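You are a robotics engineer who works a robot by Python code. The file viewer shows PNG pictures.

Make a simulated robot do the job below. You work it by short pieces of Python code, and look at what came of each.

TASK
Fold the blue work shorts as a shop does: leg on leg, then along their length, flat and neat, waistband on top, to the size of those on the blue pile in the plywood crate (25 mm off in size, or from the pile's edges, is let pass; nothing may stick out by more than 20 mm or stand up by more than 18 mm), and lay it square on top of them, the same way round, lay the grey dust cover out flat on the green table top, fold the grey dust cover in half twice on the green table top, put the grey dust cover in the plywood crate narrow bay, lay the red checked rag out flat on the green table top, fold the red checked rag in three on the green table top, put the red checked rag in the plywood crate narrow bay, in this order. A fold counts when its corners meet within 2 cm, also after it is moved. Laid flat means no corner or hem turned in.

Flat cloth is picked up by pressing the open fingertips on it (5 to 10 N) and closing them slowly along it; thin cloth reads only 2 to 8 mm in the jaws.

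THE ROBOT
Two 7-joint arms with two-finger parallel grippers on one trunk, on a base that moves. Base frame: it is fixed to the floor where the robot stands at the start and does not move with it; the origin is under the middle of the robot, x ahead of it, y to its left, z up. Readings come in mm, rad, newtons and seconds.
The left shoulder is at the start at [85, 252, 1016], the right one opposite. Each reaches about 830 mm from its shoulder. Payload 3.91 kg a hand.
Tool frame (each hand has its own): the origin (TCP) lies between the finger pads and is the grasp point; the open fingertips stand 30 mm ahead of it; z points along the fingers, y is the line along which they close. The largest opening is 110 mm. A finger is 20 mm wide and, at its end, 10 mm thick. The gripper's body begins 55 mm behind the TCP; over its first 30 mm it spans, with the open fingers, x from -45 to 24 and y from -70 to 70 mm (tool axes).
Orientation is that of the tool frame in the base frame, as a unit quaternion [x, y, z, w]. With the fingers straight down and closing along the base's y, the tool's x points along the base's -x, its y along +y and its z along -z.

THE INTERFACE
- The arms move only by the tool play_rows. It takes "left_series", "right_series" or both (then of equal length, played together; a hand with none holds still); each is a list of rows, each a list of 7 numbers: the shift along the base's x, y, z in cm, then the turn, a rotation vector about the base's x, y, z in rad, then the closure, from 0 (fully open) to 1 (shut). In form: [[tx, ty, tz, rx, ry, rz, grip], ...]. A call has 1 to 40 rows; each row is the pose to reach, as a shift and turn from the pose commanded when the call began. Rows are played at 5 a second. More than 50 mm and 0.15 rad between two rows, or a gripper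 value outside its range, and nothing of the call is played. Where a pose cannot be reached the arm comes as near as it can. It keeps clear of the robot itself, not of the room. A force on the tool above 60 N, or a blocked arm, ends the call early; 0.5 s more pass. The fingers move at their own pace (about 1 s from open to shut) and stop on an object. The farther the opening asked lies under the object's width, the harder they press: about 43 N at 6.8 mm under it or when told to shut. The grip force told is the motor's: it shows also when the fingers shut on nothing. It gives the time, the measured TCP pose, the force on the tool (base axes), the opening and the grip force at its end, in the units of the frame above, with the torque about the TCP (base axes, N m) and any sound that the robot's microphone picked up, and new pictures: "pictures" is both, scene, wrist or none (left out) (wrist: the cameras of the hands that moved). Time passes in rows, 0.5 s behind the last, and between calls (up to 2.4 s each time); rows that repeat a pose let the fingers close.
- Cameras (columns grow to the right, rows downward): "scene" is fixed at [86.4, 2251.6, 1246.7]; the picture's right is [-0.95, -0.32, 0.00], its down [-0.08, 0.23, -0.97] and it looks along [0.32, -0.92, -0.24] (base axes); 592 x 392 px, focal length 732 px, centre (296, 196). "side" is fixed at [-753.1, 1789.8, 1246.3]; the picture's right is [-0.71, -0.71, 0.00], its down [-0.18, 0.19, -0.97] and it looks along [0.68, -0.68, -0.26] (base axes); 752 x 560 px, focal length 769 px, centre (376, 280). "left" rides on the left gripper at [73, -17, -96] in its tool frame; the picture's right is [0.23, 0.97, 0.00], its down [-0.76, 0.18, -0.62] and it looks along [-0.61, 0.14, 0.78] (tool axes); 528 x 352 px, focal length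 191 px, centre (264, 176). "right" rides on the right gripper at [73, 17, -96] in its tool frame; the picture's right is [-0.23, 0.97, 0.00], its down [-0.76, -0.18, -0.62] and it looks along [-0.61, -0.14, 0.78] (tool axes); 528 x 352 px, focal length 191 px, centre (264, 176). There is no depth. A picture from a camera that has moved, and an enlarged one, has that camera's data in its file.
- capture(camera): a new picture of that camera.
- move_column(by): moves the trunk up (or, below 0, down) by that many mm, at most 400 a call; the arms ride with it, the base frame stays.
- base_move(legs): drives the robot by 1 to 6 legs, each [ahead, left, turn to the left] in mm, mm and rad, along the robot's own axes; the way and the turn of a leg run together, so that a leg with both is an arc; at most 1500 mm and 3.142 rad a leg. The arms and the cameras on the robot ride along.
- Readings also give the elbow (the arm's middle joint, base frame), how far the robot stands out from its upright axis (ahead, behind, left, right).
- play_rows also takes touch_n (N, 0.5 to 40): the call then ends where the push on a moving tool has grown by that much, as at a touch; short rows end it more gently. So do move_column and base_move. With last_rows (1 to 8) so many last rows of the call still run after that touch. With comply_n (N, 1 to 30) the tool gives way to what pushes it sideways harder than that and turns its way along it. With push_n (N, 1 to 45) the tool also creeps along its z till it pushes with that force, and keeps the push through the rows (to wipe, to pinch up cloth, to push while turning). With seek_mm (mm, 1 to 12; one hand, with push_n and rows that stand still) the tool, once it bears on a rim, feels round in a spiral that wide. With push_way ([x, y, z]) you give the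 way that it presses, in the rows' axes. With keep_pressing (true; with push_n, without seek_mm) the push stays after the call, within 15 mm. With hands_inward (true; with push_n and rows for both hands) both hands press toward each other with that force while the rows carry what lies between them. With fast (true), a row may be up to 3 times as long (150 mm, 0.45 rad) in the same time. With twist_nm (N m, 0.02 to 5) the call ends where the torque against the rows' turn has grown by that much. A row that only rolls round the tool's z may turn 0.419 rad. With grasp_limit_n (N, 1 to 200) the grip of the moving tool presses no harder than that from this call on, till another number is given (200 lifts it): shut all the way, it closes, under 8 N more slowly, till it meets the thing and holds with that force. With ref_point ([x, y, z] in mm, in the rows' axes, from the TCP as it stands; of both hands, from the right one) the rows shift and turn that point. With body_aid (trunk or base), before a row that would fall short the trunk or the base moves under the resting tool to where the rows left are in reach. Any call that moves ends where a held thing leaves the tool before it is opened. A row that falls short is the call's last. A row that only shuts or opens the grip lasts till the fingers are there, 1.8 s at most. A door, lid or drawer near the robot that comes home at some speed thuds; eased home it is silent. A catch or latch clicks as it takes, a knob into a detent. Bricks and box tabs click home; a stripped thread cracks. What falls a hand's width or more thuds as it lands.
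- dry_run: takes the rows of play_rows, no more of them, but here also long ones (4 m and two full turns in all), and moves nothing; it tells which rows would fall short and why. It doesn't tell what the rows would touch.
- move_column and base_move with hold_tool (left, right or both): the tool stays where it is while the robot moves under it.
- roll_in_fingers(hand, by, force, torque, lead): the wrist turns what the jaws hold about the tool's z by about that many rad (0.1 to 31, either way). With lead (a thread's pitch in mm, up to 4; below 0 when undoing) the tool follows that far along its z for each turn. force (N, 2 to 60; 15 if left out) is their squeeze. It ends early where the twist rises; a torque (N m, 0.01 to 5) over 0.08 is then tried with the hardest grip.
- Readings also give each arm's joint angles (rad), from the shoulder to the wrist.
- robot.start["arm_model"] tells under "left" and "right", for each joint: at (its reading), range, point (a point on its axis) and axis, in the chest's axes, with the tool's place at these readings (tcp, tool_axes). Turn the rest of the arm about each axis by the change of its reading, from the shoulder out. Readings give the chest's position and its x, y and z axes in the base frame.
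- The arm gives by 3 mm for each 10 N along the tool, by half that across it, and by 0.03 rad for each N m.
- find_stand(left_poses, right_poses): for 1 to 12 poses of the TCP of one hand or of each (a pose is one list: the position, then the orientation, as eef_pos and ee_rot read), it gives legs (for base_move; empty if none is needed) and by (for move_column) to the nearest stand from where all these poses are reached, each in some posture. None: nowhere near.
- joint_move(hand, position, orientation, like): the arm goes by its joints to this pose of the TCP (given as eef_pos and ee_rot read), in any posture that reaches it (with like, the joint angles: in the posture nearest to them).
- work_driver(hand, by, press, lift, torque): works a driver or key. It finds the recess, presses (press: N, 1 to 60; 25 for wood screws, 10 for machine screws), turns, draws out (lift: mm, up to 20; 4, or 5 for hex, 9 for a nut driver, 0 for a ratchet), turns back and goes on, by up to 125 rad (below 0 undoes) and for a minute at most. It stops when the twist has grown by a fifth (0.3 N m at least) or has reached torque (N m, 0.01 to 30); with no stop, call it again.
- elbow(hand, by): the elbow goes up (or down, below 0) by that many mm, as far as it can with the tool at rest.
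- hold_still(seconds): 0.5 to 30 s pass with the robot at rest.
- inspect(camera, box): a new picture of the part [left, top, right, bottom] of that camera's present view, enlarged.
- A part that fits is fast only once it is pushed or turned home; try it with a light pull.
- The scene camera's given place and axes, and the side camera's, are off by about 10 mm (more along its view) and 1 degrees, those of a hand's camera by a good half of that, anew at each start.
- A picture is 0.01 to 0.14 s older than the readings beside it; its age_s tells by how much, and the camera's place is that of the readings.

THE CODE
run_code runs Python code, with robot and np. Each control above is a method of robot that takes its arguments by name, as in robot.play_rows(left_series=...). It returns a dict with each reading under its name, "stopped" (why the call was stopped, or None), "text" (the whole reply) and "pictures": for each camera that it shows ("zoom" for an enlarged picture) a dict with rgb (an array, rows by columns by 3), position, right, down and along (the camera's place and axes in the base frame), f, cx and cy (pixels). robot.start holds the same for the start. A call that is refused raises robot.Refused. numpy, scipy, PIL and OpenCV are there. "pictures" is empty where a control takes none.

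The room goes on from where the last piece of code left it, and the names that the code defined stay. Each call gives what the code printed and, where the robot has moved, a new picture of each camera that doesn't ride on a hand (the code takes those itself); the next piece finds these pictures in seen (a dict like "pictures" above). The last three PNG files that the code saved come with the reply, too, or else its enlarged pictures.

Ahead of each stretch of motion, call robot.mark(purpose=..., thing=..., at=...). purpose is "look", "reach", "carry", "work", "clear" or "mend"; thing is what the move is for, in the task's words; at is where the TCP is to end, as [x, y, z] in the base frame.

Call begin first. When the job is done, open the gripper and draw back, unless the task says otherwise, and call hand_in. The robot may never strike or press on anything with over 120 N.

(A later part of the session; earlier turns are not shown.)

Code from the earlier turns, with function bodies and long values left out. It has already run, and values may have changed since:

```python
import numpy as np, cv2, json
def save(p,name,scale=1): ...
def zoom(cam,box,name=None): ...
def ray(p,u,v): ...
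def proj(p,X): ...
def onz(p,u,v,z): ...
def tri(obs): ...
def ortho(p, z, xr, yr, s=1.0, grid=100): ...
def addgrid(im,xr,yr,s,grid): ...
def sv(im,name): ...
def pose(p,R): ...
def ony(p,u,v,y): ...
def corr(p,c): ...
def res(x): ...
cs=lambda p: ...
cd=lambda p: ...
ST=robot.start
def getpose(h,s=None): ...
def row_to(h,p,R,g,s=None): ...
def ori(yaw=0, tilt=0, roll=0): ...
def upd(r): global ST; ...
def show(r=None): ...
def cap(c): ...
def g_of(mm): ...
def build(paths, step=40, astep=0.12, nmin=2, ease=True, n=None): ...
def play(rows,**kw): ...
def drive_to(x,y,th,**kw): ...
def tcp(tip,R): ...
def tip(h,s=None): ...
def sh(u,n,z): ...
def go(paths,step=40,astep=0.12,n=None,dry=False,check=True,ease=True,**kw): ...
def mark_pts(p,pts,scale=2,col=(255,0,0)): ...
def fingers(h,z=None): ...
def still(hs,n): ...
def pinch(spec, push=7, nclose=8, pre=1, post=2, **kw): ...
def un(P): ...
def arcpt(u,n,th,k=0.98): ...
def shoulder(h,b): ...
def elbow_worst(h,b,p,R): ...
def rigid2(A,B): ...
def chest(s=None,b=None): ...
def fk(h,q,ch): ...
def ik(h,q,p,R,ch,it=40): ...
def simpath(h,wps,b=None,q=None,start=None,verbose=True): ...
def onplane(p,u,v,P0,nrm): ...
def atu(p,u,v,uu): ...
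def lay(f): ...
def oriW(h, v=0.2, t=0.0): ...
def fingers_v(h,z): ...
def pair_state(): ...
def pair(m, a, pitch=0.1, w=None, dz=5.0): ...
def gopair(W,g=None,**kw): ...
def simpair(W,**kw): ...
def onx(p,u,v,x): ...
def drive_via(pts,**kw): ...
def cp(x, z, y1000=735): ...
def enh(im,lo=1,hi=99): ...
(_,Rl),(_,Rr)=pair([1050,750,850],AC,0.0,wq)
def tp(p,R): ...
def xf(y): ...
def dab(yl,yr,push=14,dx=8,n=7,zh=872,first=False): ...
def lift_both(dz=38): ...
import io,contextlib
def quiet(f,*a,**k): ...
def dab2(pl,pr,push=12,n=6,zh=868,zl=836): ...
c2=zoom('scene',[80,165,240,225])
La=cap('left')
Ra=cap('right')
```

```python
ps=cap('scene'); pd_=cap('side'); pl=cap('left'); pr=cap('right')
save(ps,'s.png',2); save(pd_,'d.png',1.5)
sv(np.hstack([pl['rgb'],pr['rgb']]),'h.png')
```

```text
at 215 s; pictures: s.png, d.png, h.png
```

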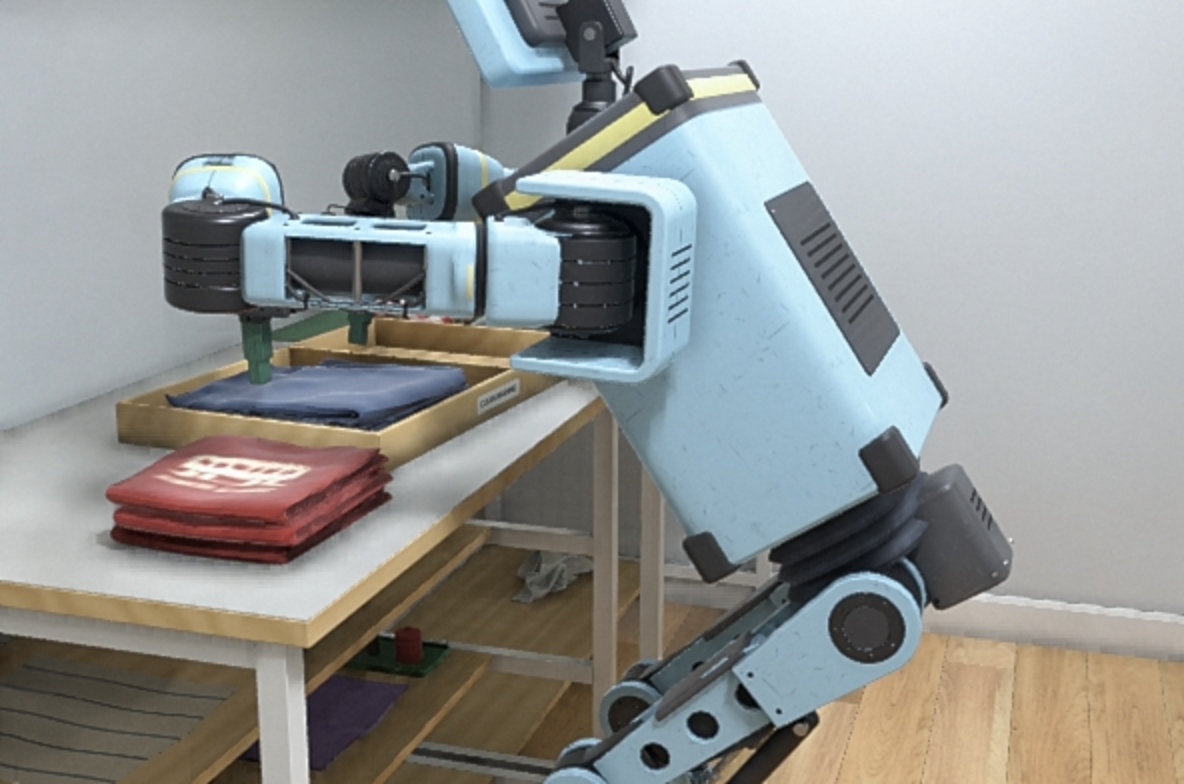

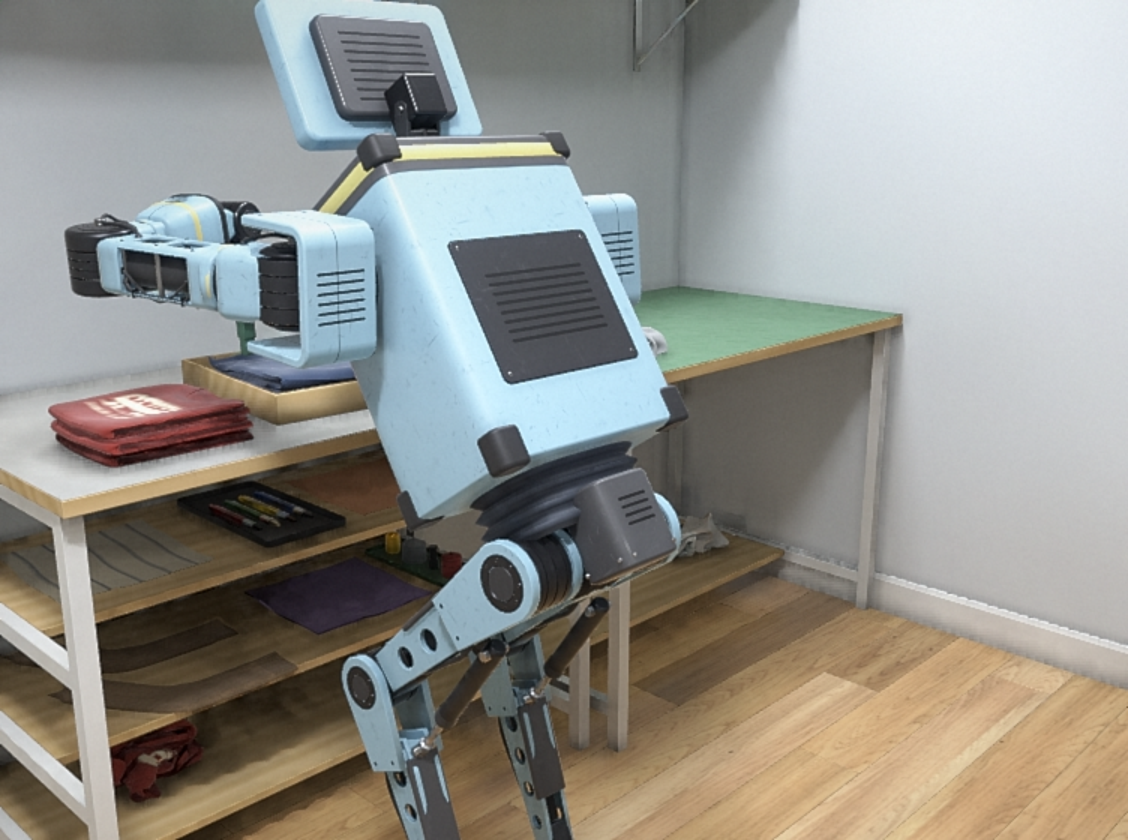

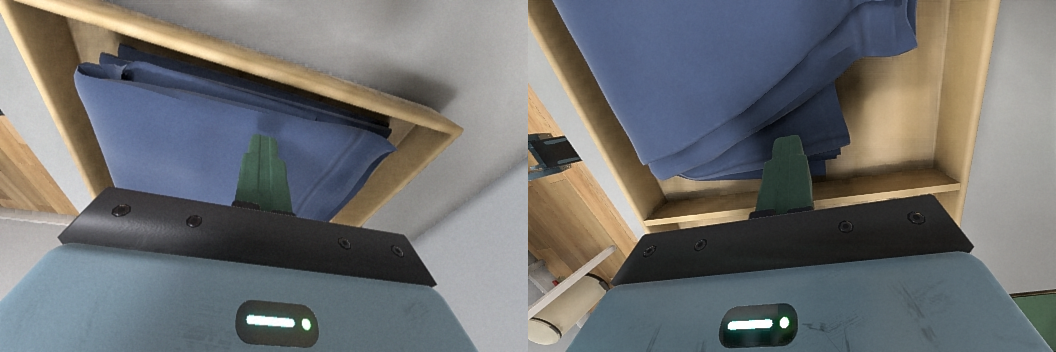

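```python
z1=zoom('scene',[70,160,250,230],'z1.png'); print(z1['rgb'].shape)
z2=zoom('right',[90,0,450,220],'z2.png')
z3=zoom('left',[50,20,450,230],'z3.png')
```

```text
(392, 592, 3)
at 215 s; pictures: z1.png, z2.png, z3.png
```

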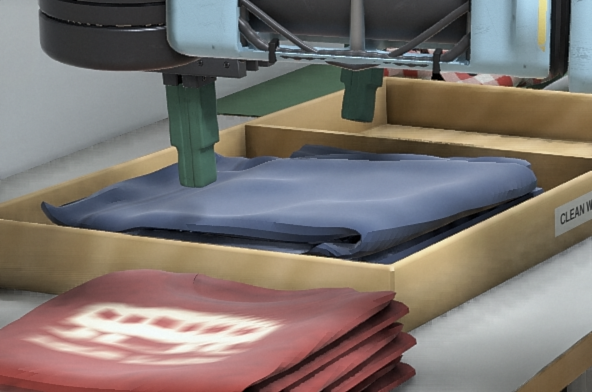

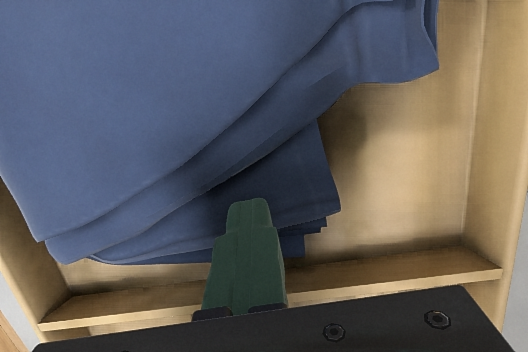

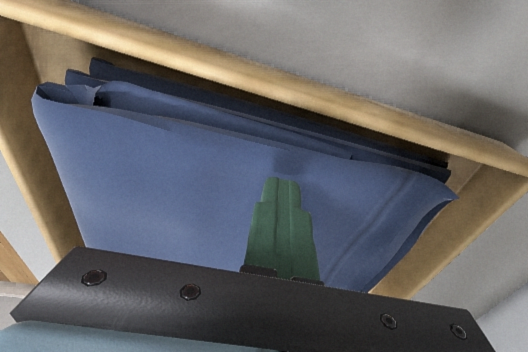

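```python
s1=cs(z1)
print('waist L corner',tri([(s1,42,203),(z3,457,197)]))
print('fold L top',tri([(s1,362,233),(z3,38,84)]))
print('fold L outer',tri([(s1,372,240),(z3,33,97)]))
print('pile corners by z', onz(z3,448,168,812), onz(z3,450,180,812), onz(z3,66,71,812), onz(z3,92,58,800))
for k in ['waist R lower corner']:
    for z in (820,830,840,850): print(z,onz(z2,438,70,z).round(0), proj(s1,onz(z2,438,70,z)).round(0))
for z in (820,830,840,850): print('fold R top',z,onz(z2,36,240,z).round(0), proj(s1,onz(z2,36,240,z)).round(0))
for z in (820,830,840,850): print('fold R 2',z,onz(z2,52,262,z).round(0), proj(s1,onz(z2,52,262,z)).round(0))
for z in (800,810,820): print('pile hem R',z,onz(z2,340,210,z).round(0), proj(s1,onz(z2,340,210,z)).round(0))
z4=zoom('scene',[70,170,160,230]); z5=zoom('scene',[150,170,240,230])
sv(np.vstack([cv2.resize(enh(z4['rgb']),None,fx=1.5,fy=1.5,interpolation=cv2.INTER_CUBIC),cv2.resize(enh(z5['rgb']),None,fx=1.5,fy=1.5,interpolation=cv2.INTER_CUBIC)]),'z4.png')
```

```text
waist L corner (array([1088.6,  831.2,  836.4]), [0.8, 0.8])
fold L top (array([829.3, 847.5, 837.4]), [3.9, 3.9])
fold L outer (array([823.3, 840.4, 833.2]), [1.2, 1.2])
pile corners by z [1089.123  840.652  812.   ] [1096.763  832.008  812.   ] [832.141 851.817 812.   ] [841.927 858.755 800.   ]
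820 [1073.  639.  820.] [200. 170.]
830 [1068.  638.  830.] [206. 158.]
840 [1063.  637.  840.] [212. 145.]
850 [1058.  637.  850.] [217. 133.]
fold R top 820 [805. 606. 820.] [531. 187.]
fold R top 830 [815. 607. 830.] [519. 174.]
fold R top 840 [825. 608. 840.] [506. 160.]
fold R top 850 [835. 609. 850.] [493. 147.]
fold R 2 820 [808. 588. 820.] [537. 182.]
fold R 2 830 [817. 590. 830.] [524. 169.]
fold R 2 840 [827. 592. 840.] [511. 156.]
fold R 2 850 [837. 594. 850.] [498. 143.]
pile hem R 800 [1017.  573.  800.] [305. 182.]
pile hem R 810 [1016.  575.  810.] [305. 170.]
pile hem R 820 [1014.  578.  820.] [305. 159.]
at 215 s; pictures: z4.png
```

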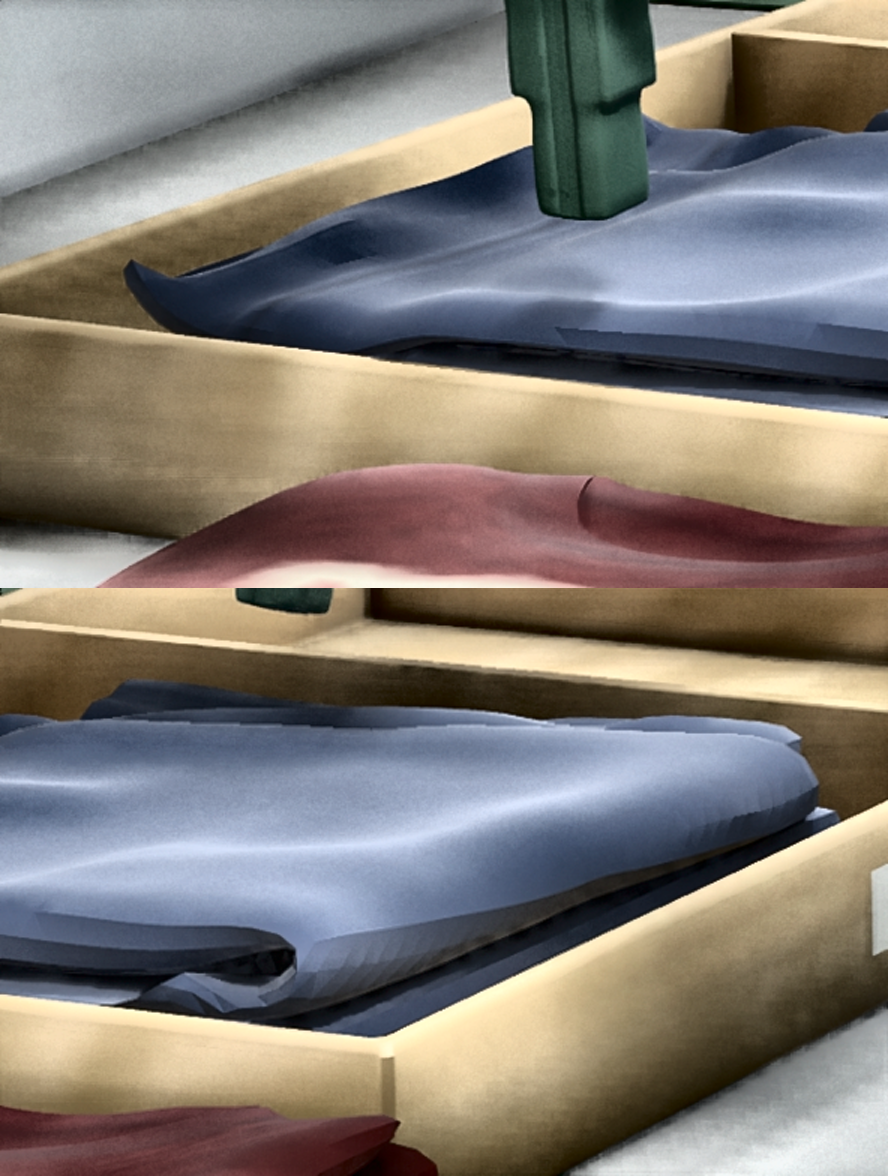

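```python
s4=cs(z4)
for (u,v) in [(130,260),(180,277),(260,248),(330,218),(400,193),(470,175),(530,150),(650,120),(720,130),(790,128)]:
    print((u,v),[onx(s4,u/1.5,v/1.5,x).round(0) for x in (1070,1080,1090)])
for (u,v) in [(457,197),(440,215),(420,240),(400,262),(380,285)]:
    print((u,v),[onz(z3,u,v,z).round(0) for z in (830,840,850)])
```

```text
(130, 260) [array([1070.,  856.,  845.]), array([1080.,  842.,  841.]), array([1090.,  827.,  836.])]
(180, 277) [array([1070.,  836.,  836.]), array([1080.,  822.,  832.]), array([1090.,  807.,  828.])]
(260, 248) [array([1070.,  803.,  835.]), array([1080.,  788.,  831.]), array([1090.,  773.,  827.])]
(330, 218) [array([1070.,  772.,  836.]), array([1080.,  756.,  832.]), array([1090.,  741.,  828.])]
(400, 193) [array([1070.,  740.,  835.]), array([1080.,  724.,  831.]), array([1090.,  709.,  827.])]
(470, 175) [array([1070.,  708.,  833.]), array([1080.,  692.,  829.]), array([1090.,  676.,  824.])]
(530, 150) [array([1070.,  678.,  833.]), array([1080.,  662.,  829.]), array([1090.,  646.,  825.])]
(650, 120) [array([1070.,  618.,  828.]), array([1080.,  601.,  824.]), array([1090.,  584.,  820.])]
(720, 130) [array([1070.,  582.,  818.]), array([1080.,  565.,  814.]), array([1090.,  547.,  809.])]
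(790, 128) [array([1070.,  544.,  811.]), array([1080.,  526.,  806.]), array([1090.,  509.,  802.])]
(457, 197) [array([1095.,  828.,  830.]), array([1086.,  833.,  840.]), array([1077.,  838.,  850.])]
(440, 215) [array([1093.,  811.,  830.]), array([1084.,  817.,  840.]), array([1075.,  823.,  850.])]
(420, 240) [array([1093.,  784.,  830.]), array([1084.,  792.,  840.]), array([1075.,  800.,  850.])]
(400, 262) [array([1090.,  756.,  830.]), array([1081.,  765.,  840.]), array([1073.,  775.,  850.])]
(380, 285) [array([1088.,  720.,  830.]), array([1079.,  732.,  840.]), array([1070.,  744.,  850.])]
at 215 s; pictures: none, as the robot has not moved
```

```python
b=ST['robot x, y, heading']
RL=ori(-0.1,0.0); RR=ori(-0.1,0.0)
wl=[(tcp([950,840,940],Rl),ori(-1.45),None),(tcp([b[0]+415,b[1]+200,1050],RL),RL,g_of(60))]
wr=[(tcp([950,595,935],Rr),ori(-1.45,0.15*0,0),None),(tcp([b[0]+415,b[1]-120,1050],RR),RR,g_of(60))]
simpath('left',[(p,R) for p,R,g in wl]); simpath('right',[(p,R) for p,R,g in wr])
print(go({'left':wl,'right':wr},dry=True))
```

```text
left q [ 2.65  0.79 -1.43  1.95  2.1  -1.88  1.17] min margin 0.13 j6 err 0 elbow [ 738. 1224. 1162.] min y 1114 z 1070
right q [ 2.43  0.51 -1.15  1.87 -1.15  2.   -1.53] min margin 0.00 j6 err 0 elbow [ 804.  365. 1130.] min y 301 z 1040
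DRY 17 every row is in reach
True
at 215 s; pictures: scene, side
```

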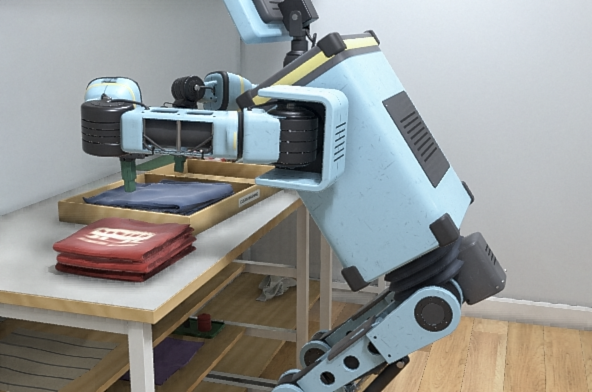

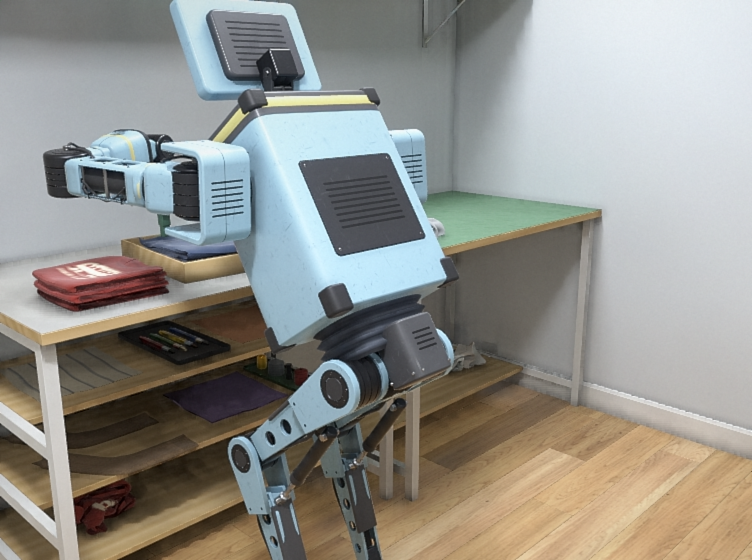

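```python
RL=ori(-0.1,0.12); RR=ori(-0.1,0.15)
wl=[(tcp([950,840,935],Rl),ori(-1.45),None),(tcp([b[0]+440,b[1]+200,1035],RL),RL,g_of(60))]
wr=[(tcp([950,595,930],Rr),ori(-1.45),None),(tcp([b[0]+440,b[1]-110,1035],RR),RR,g_of(60))]
simpath('left',[(p,R) for p,R,g in wl]); simpath('right',[(p,R) for p,R,g in wr])
robot.mark(purpose='clear',thing='blue work shorts',at=[float(v) for v in wr[-1][0]])
go({'left':wl,'right':wr})
pl=cap('left'); pr=cap('right')
sv(np.hstack([pl['rgb'],pr['rgb']]),'h.png')
zr=zoom('right',[60,0,400,225],'zr.png')
sv(ortho(pr,830,(740,1160),(480,900),2,50),'o.png')
```

```text
left q [ 2.61  0.82 -1.41  1.99  1.95 -1.82  1.15] min margin 0.19 j6 err 0 elbow [ 739. 1229. 1150.] min y 1116 z 1076
right q [ 2.44  0.5  -1.21  1.92 -1.31  1.94 -1.56] min margin 0.07 j6 err 0 elbow [ 805.  368. 1132.] min y 301 z 1039
stopped: None | base [433.9, 756.8, -0.001] chest [498.2, 756.1, 1050.1] out [470.0, 320.0, 540.0, 460.0]
left [869.6, 957.1, 1064.5] z [ 0.13 -0.02 -0.99] y [ 0.1   0.99 -0.  ] F [0.1, -0.2, 0.1] open 59.8 gf 0.1 elb [738.0, 1231.0, 1151.0] q [ 2.61  0.82 -1.42  2.    1.95 -1.81  1.15]
right [869.6, 646.6, 1064.3] z [ 0.15 -0.01 -0.99] y [0.1 1.  0. ] F [0.3, -0.3, 0.0] open 60.1 gf 0.0 elb [790.0, 358.9, 1160.0] q [ 2.55  0.53 -1.35  1.92 -1.25  1.83 -1.59]
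at 218 s; pictures: scene, side, h.png, zr.png, o.png
```

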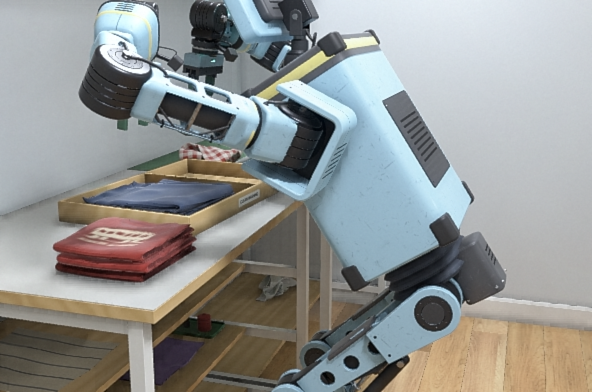

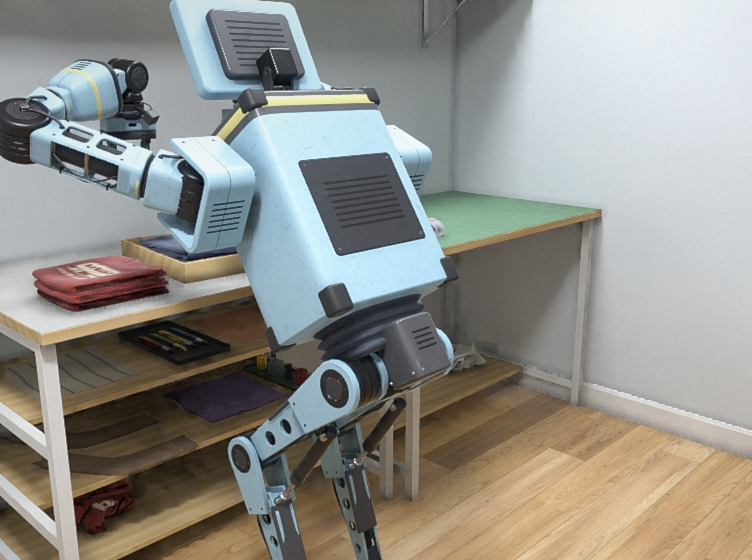

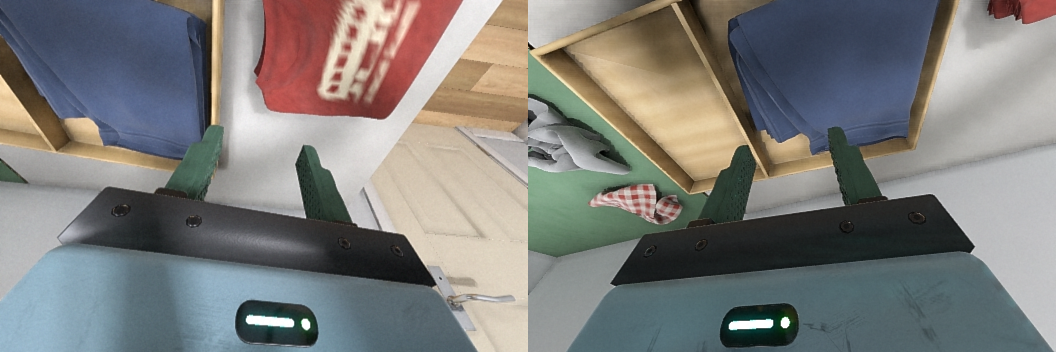

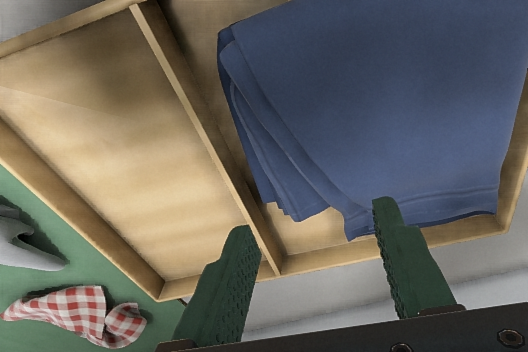

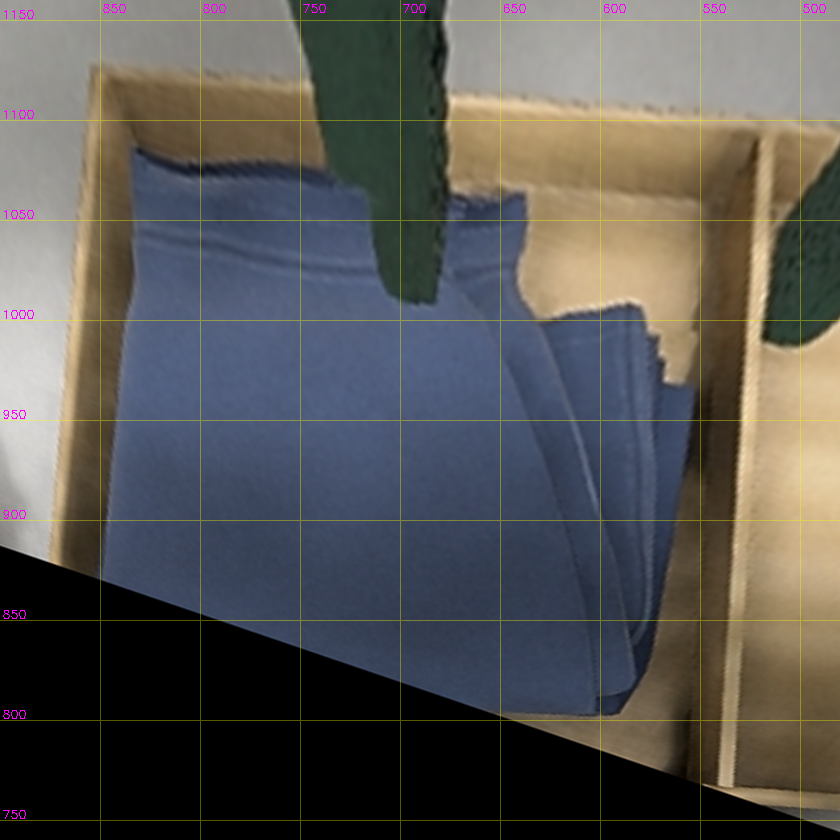

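```python
zA=zoom('right',[0,85,135,175],'zA.png')
zB=zoom('right',[55,165,165,238],'zB.png')
sv(ortho(zA,800,(680,1080),(-80,280),2,50),'o.png')
```

```text
at 218 s; pictures: zA.png, zB.png, o.png
```

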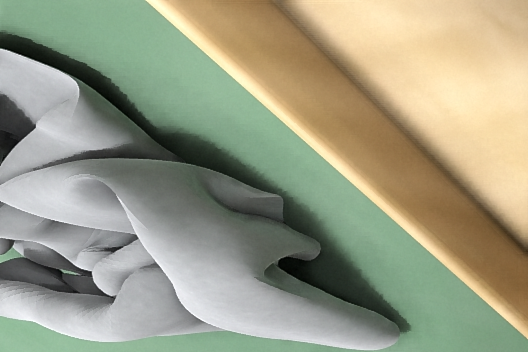

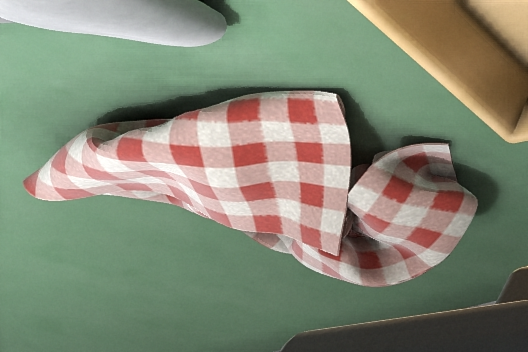

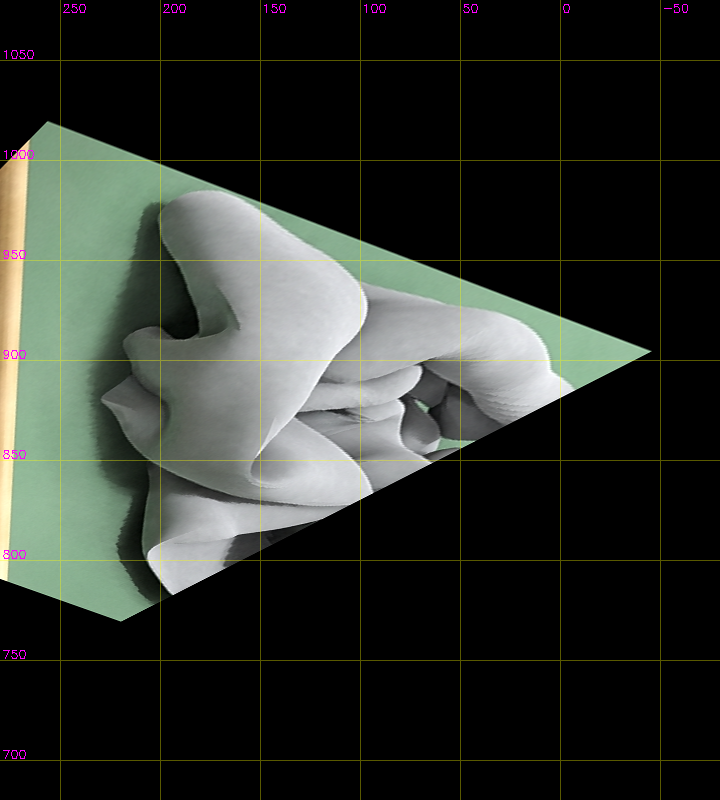

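```python
VA=dict(cover=zA,rag=zB)
robot.mark(purpose='reach',thing='grey dust cover',at=[745,110,1064])
drive_via([(315,560,0),(310,220,0)])
pl=cap('left'); pr=cap('right')
sv(np.hstack([pl['rgb'],pr['rgb']]),'h.png')
```

```text
stopped: None | base [311.4, 217.5, 0.007] chest [375.8, 220.1, 1050.1] out [480.0, 320.0, 540.0, 460.0]
left [745.7, 424.4, 1064.7] z [ 0.13 -0.02 -0.99] y [ 0.09  1.   -0.  ] F [0.4, -0.2, 0.1] open 59.8 gf 0.1 elb [612.1, 695.9, 1151.0] q [ 2.61  0.82 -1.42  2.    1.95 -1.81  1.15]
right [747.8, 114.9, 1064.3] z [ 0.15 -0.01 -0.99] y [ 0.09  1.   -0.  ] F [0.1, 0.2, 0.0] open 60.1 gf 0.1 elb [672.1, -173.9, 1160.2] q [ 2.55  0.53 -1.35  1.92 -1.25  1.83 -1.59]
at 224 s; pictures: scene, side, h.png
```

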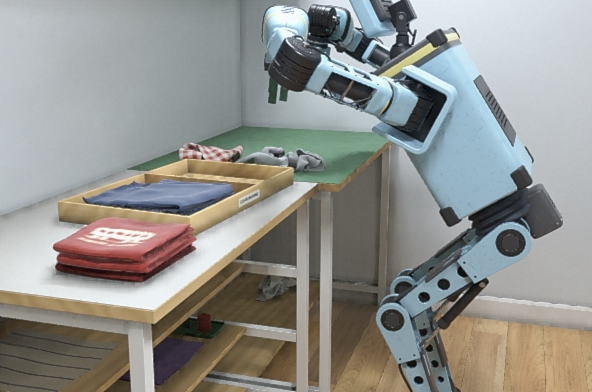

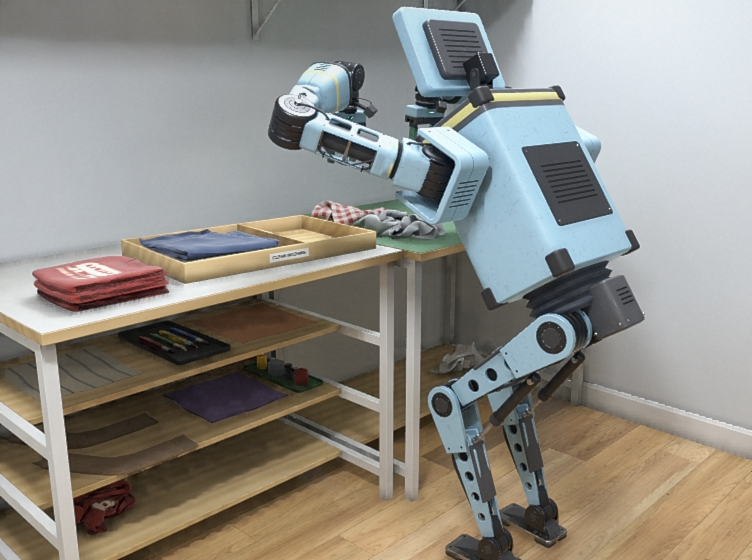

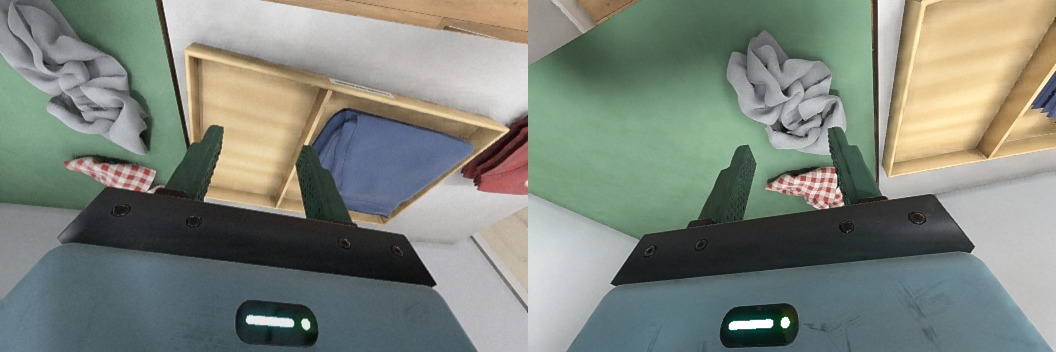

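```python
def mosaic(cam,boxes,z,xr,yr,s=3,grid=50):
    ps=[zoom(cam,bx) for bx in boxes]
    out=None
    for p in ps:
        im=ortho(p,z,xr,yr,s,0)
        m=cv2.erode((im.sum(2)>0).astype(np.uint8),np.ones((7,7),np.uint8))>0
        if out is None: out=np.zeros_like(im)
        out[m]=im[m]
    return ps,out
def tiles(x0,y0,x1,y1,w=90,h=60,ov=8):
    nx=int(np.ceil((x1-x0-ov)/(w-ov))); ny=int(np.ceil((y1-y0-ov)/(h-ov)))
    xs=np.linspace(x0,x1-w,nx) if nx>1 else [x0]; ys=np.linspace(y0,y1-h,ny) if ny>1 else [y0]
    return [[int(x),int(y),int(x)+w,int(y)+h] for y in ys for x in xs]
def hires(cam,box,w=90,h=60):
    # stitched zoom with its own camera data
    base=cap(cam); k=base['rgb'].shape[1]/w
    x0,y0,x1,y1=box; W,H=int((x1-x0)*k),int((y1-y0)*k)
    P=dict(base); P['f']=base['f']*k; P['cx']=(base['cx']-x0)*k; P['cy']=(base['cy']-y0)*k
    out=np.zeros((H,W,3),np.float32); wt=np.zeros((H,W,1),np.float32)
    U,V=np.meshgrid(np.arange(W)+0.5,np.arange(H)+0.5)
    D=np.array(P['along'])+((U-P['cx'])/P['f'])[...,None]*np.array(P['right'])+((V-P['cy'])/P['f'])[...,None]*np.array(P['down'])
    for bx in tiles(x0,y0,x1,y1,w,h):
        z=zoom(cam,bx); uv=proj(z,np.array(z['position'])+D*500).astype(np.float32)
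        im=cv2.remap(z['rgb'],uv[...,0]-0.5,uv[...,1]-0.5,cv2.INTER_LINEAR).astype(np.float32)
        hh,ww=z['rgb'].shape[:2]
        m=np.clip(np.minimum(np.minimum(uv[...,0]-1,ww-1-uv[...,0]),np.minimum(uv[...,1]-1,hh-1-uv[...,1])),0,30)[...,None]
        out+=im*m; wt+=m
    P['rgb']=(out/np.maximum(wt,1e-6)).astype(np.uint8); return P
cR1=hires('right',[190,22,330,162]); cL1=hires('left',[0,0,165,160])
save(cR1,'a.png',1.3); save(cL1,'b.png',1.1)
sv(ortho(cR1,805,(690,1020),(-30,250),3.2,50),'o.png')
```

```text
at 224 s; pictures: a.png, b.png, o.png
```

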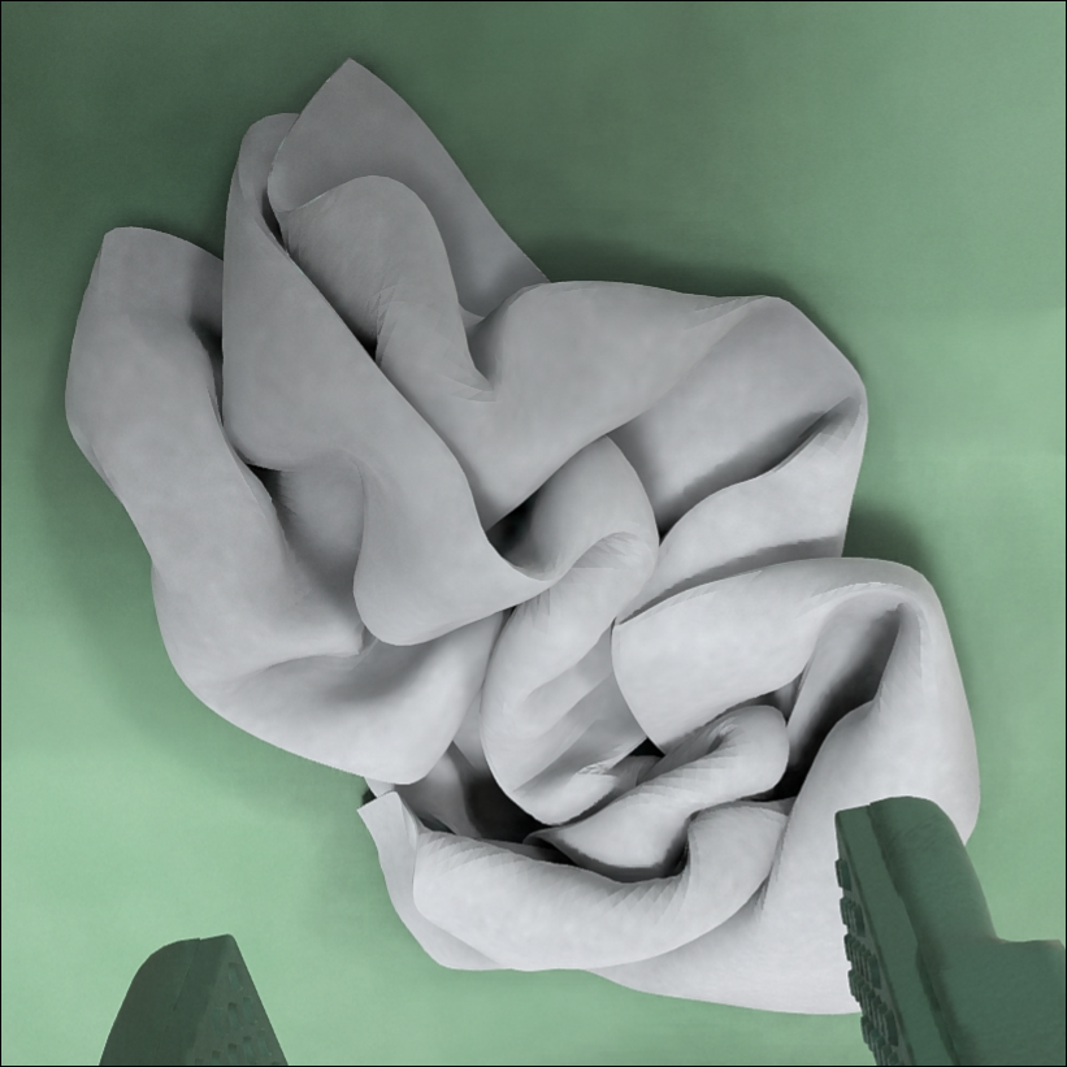

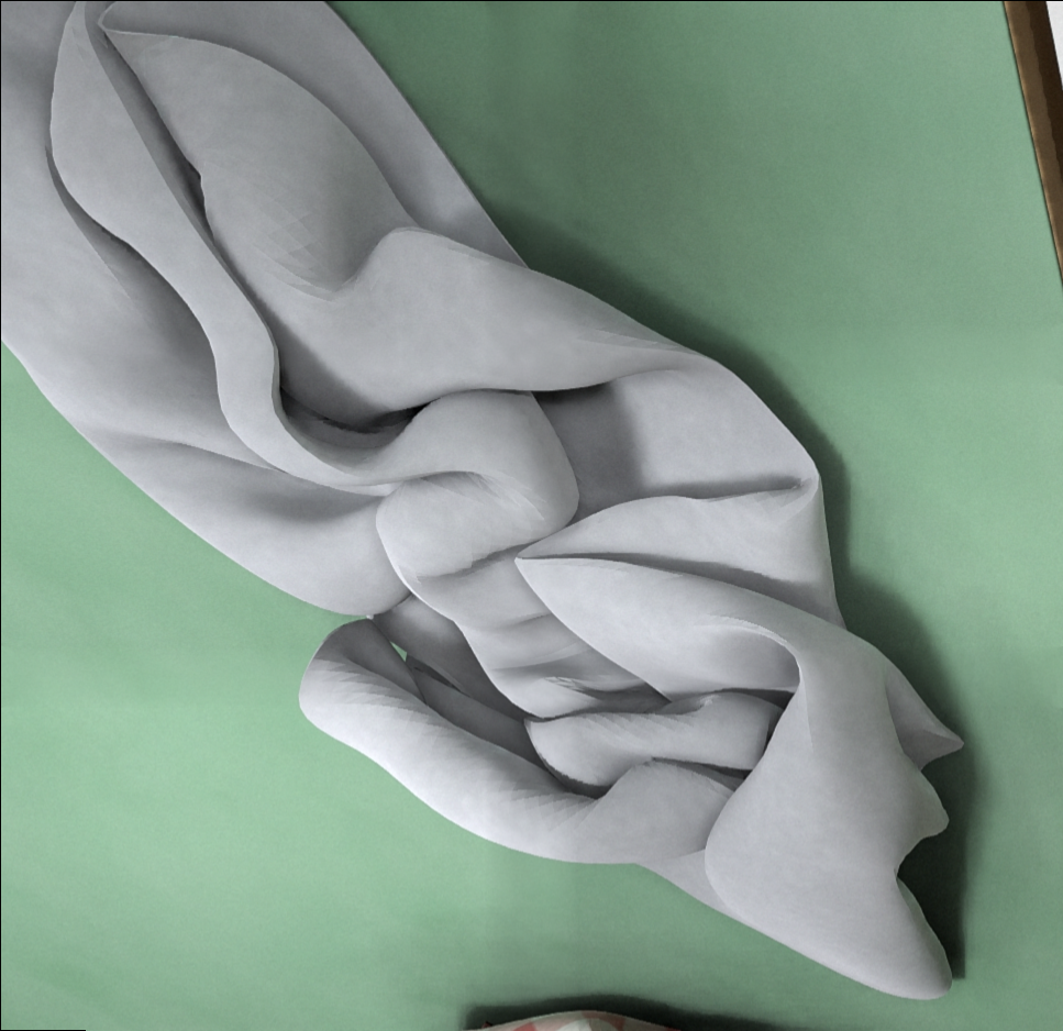

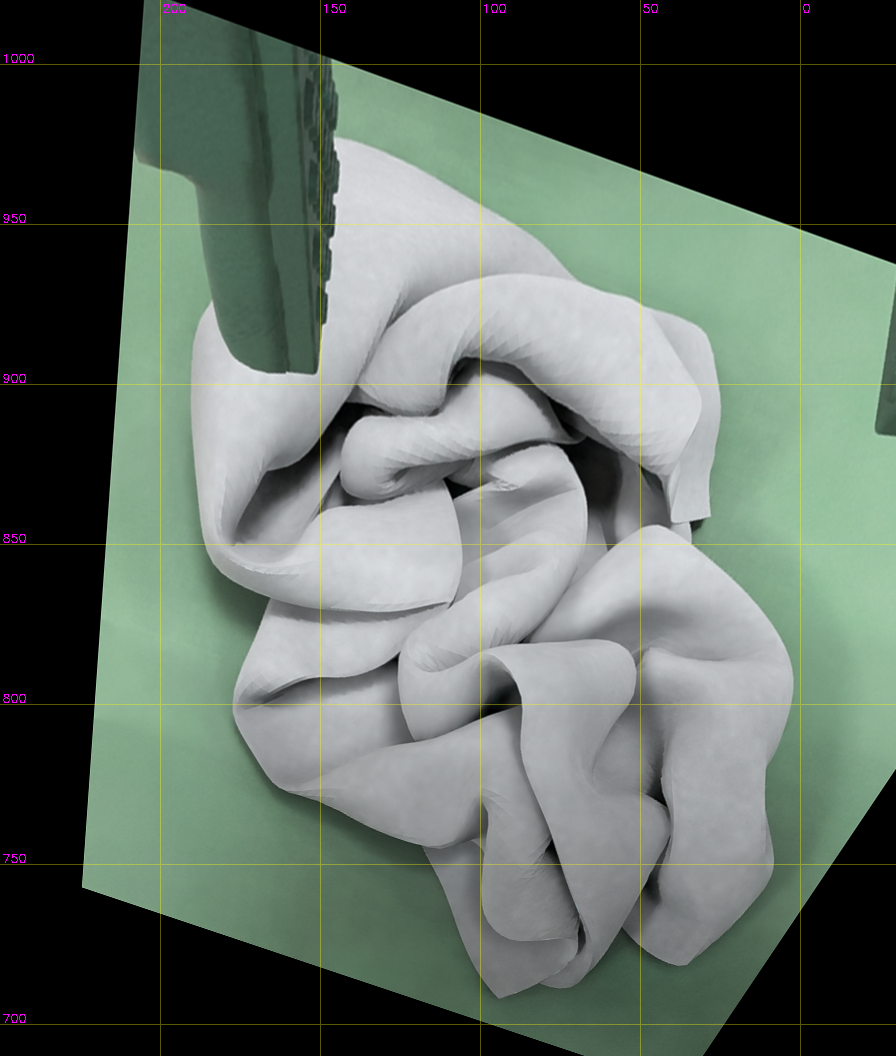

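```python
sA=zoom('scene',[232,125,331,191]); dA=zoom('side',[335,175,460,268])
save(sA,'a.png',2); save(dA,'b.png',1.6)
k=1.3; 
print('tip C',tri([(zA,283,197),(cL1,962/1.1,744/1.1)]))
print('pt 830',tri([(cR1,615/k,625/k),(cL1,516/1.1,558/1.1)]))
print('B',tri([(cR1,358/k,810/k),(cL1,371/1.1,618/1.1)]))
for z in (780,790,800,810): print(z,'A',onz(cR1,349/k,58/k,z).round(0),'B',onz(cR1,358/k,810/k,z).round(0),onz(cR1,395/k,793/k,z).round(0),'D',onz(cR1,107/k,232/k,z).round(0))
```

```text
tip C (array([894.1, 185.2, 769.1]), [5.2, 5.2])
pt 830 (array([826.1, 110.8, 821.6]), [2.4, 2.4])
B (array([871.5,  21.8, 785.5]), [1.5, 1.5])
780 A [711.  91. 780.] B [873.  20. 780.] [871.  33. 780.] D [722.  29. 780.]
790 A [710.  92. 790.] B [867.  24. 790.] [866.  36. 790.] D [721.  32. 790.]
800 A [709.  94. 800.] B [862.  27. 800.] [860.  38. 800.] D [719.  35. 800.]
810 A [707.  95. 810.] B [856.  30. 810.] [854.  41. 810.] D [718.  38. 810.]
at 224 s; pictures: a.png, b.png
```

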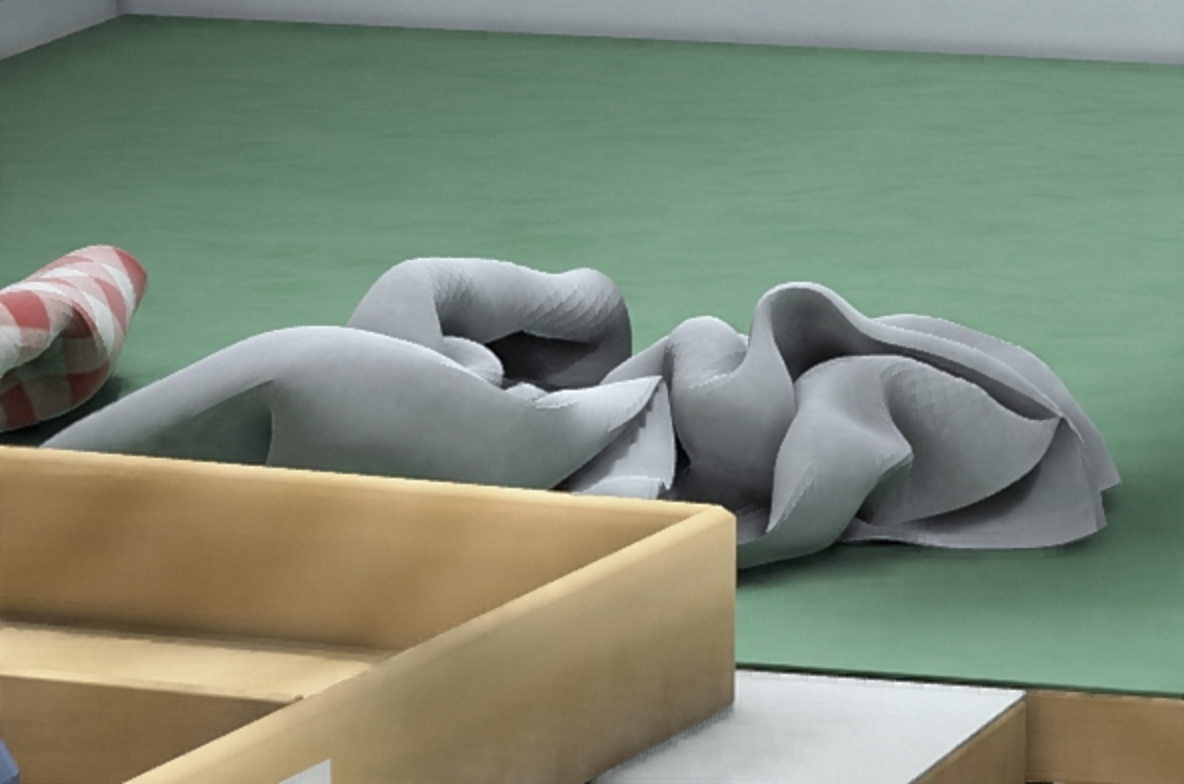

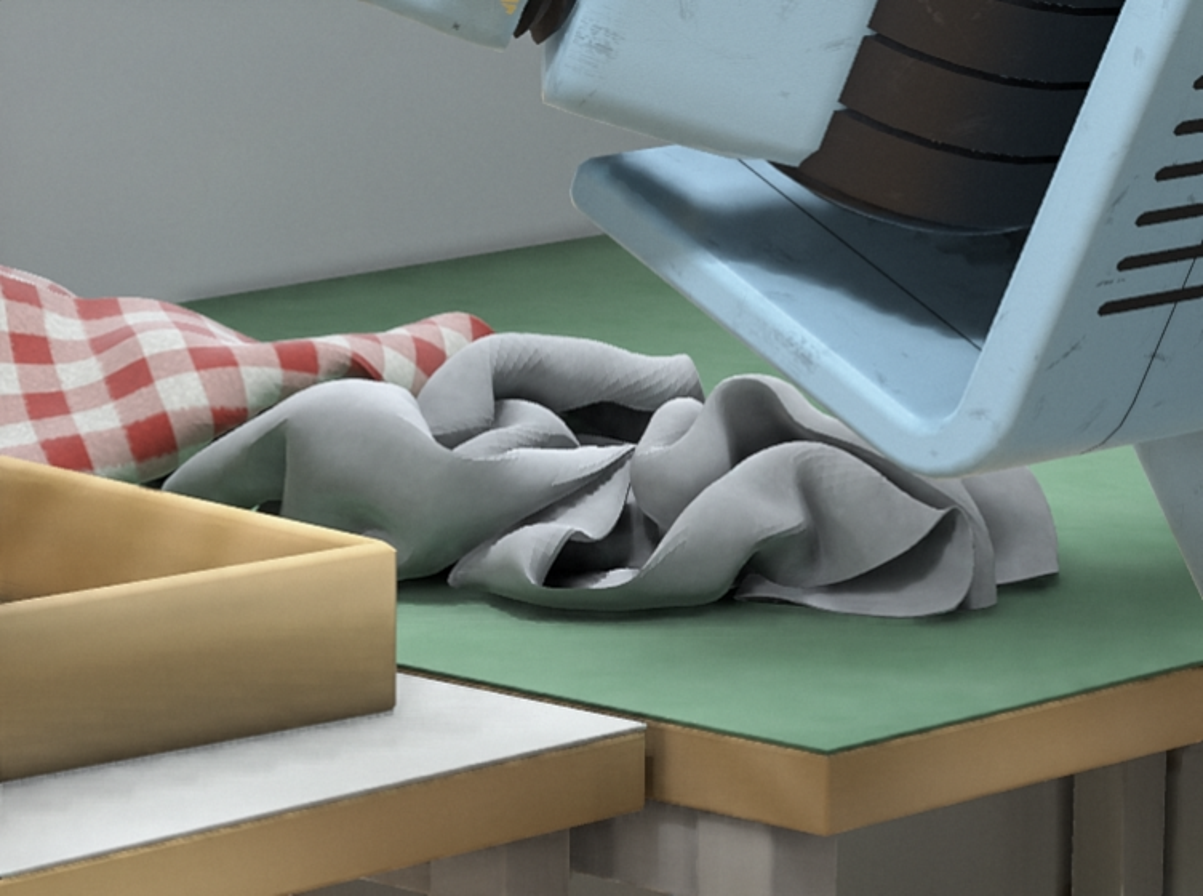

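```python
robot.mark(purpose='reach',thing='grey dust cover',at=[770,90,1064])
drive_via([(310,20,0),(330,-115,0)])
pl=cap('left'); pr=cap('right')
sv(np.hstack([pl['rgb'],pr['rgb']]),'h.png')
```

```text
stopped: None | base [328.0, -116.3, 0.002] chest [394.2, -114.8, 1050.2] out [480.0, 320.0, 540.0, 460.0]
left [766.2, 86.1, 1064.8] z [ 0.13 -0.02 -0.99] y [ 0.1   0.99 -0.  ] F [0.0, 0.1, 0.4] open 59.8 gf 0.1 elb [635.0, 359.0, 1150.8] q [ 2.61  0.82 -1.42  2.    1.95 -1.81  1.15]
right [765.5, -223.7, 1064.5] z [ 0.15 -0.02 -0.99] y [ 0.1   0.99 -0.  ] F [0.5, -0.1, 0.1] open 60.1 gf 0.1 elb [687.0, -510.9, 1159.9] q [ 2.55  0.53 -1.35  1.92 -1.25  1.83 -1.59]
at 228 s; pictures: scene, side, h.png
```

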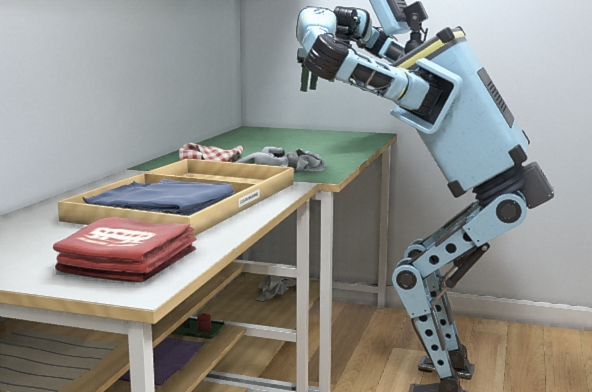

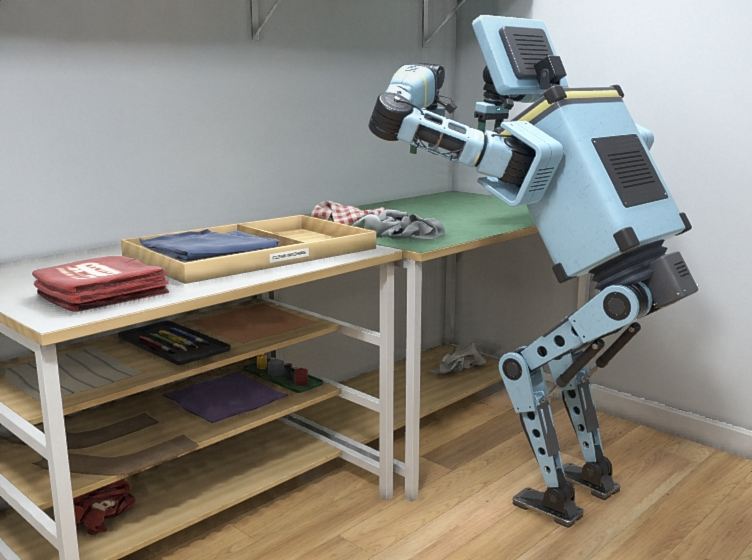

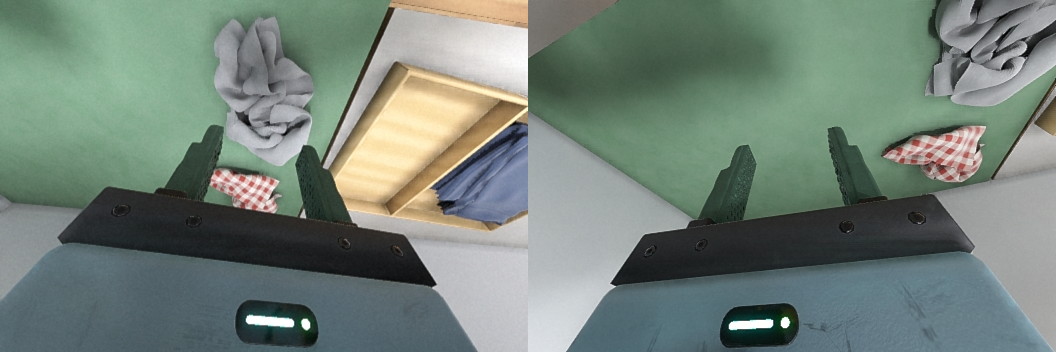

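```python
cL2=hires('left',[195,5,335,172]); cR2=hires('right',[385,0,528,115])
save(cL2,'a.png',1.3); save(cR2,'b.png',1.5)
dB=zoom('side',[345,185,455,250]); save(dB,'c.png',1.6)
rL2=hires('left',[200,160,290,220]); rR2=hires('right',[345,115,465,190])
```

```text
at 228 s; pictures: a.png, b.png, c.png
```

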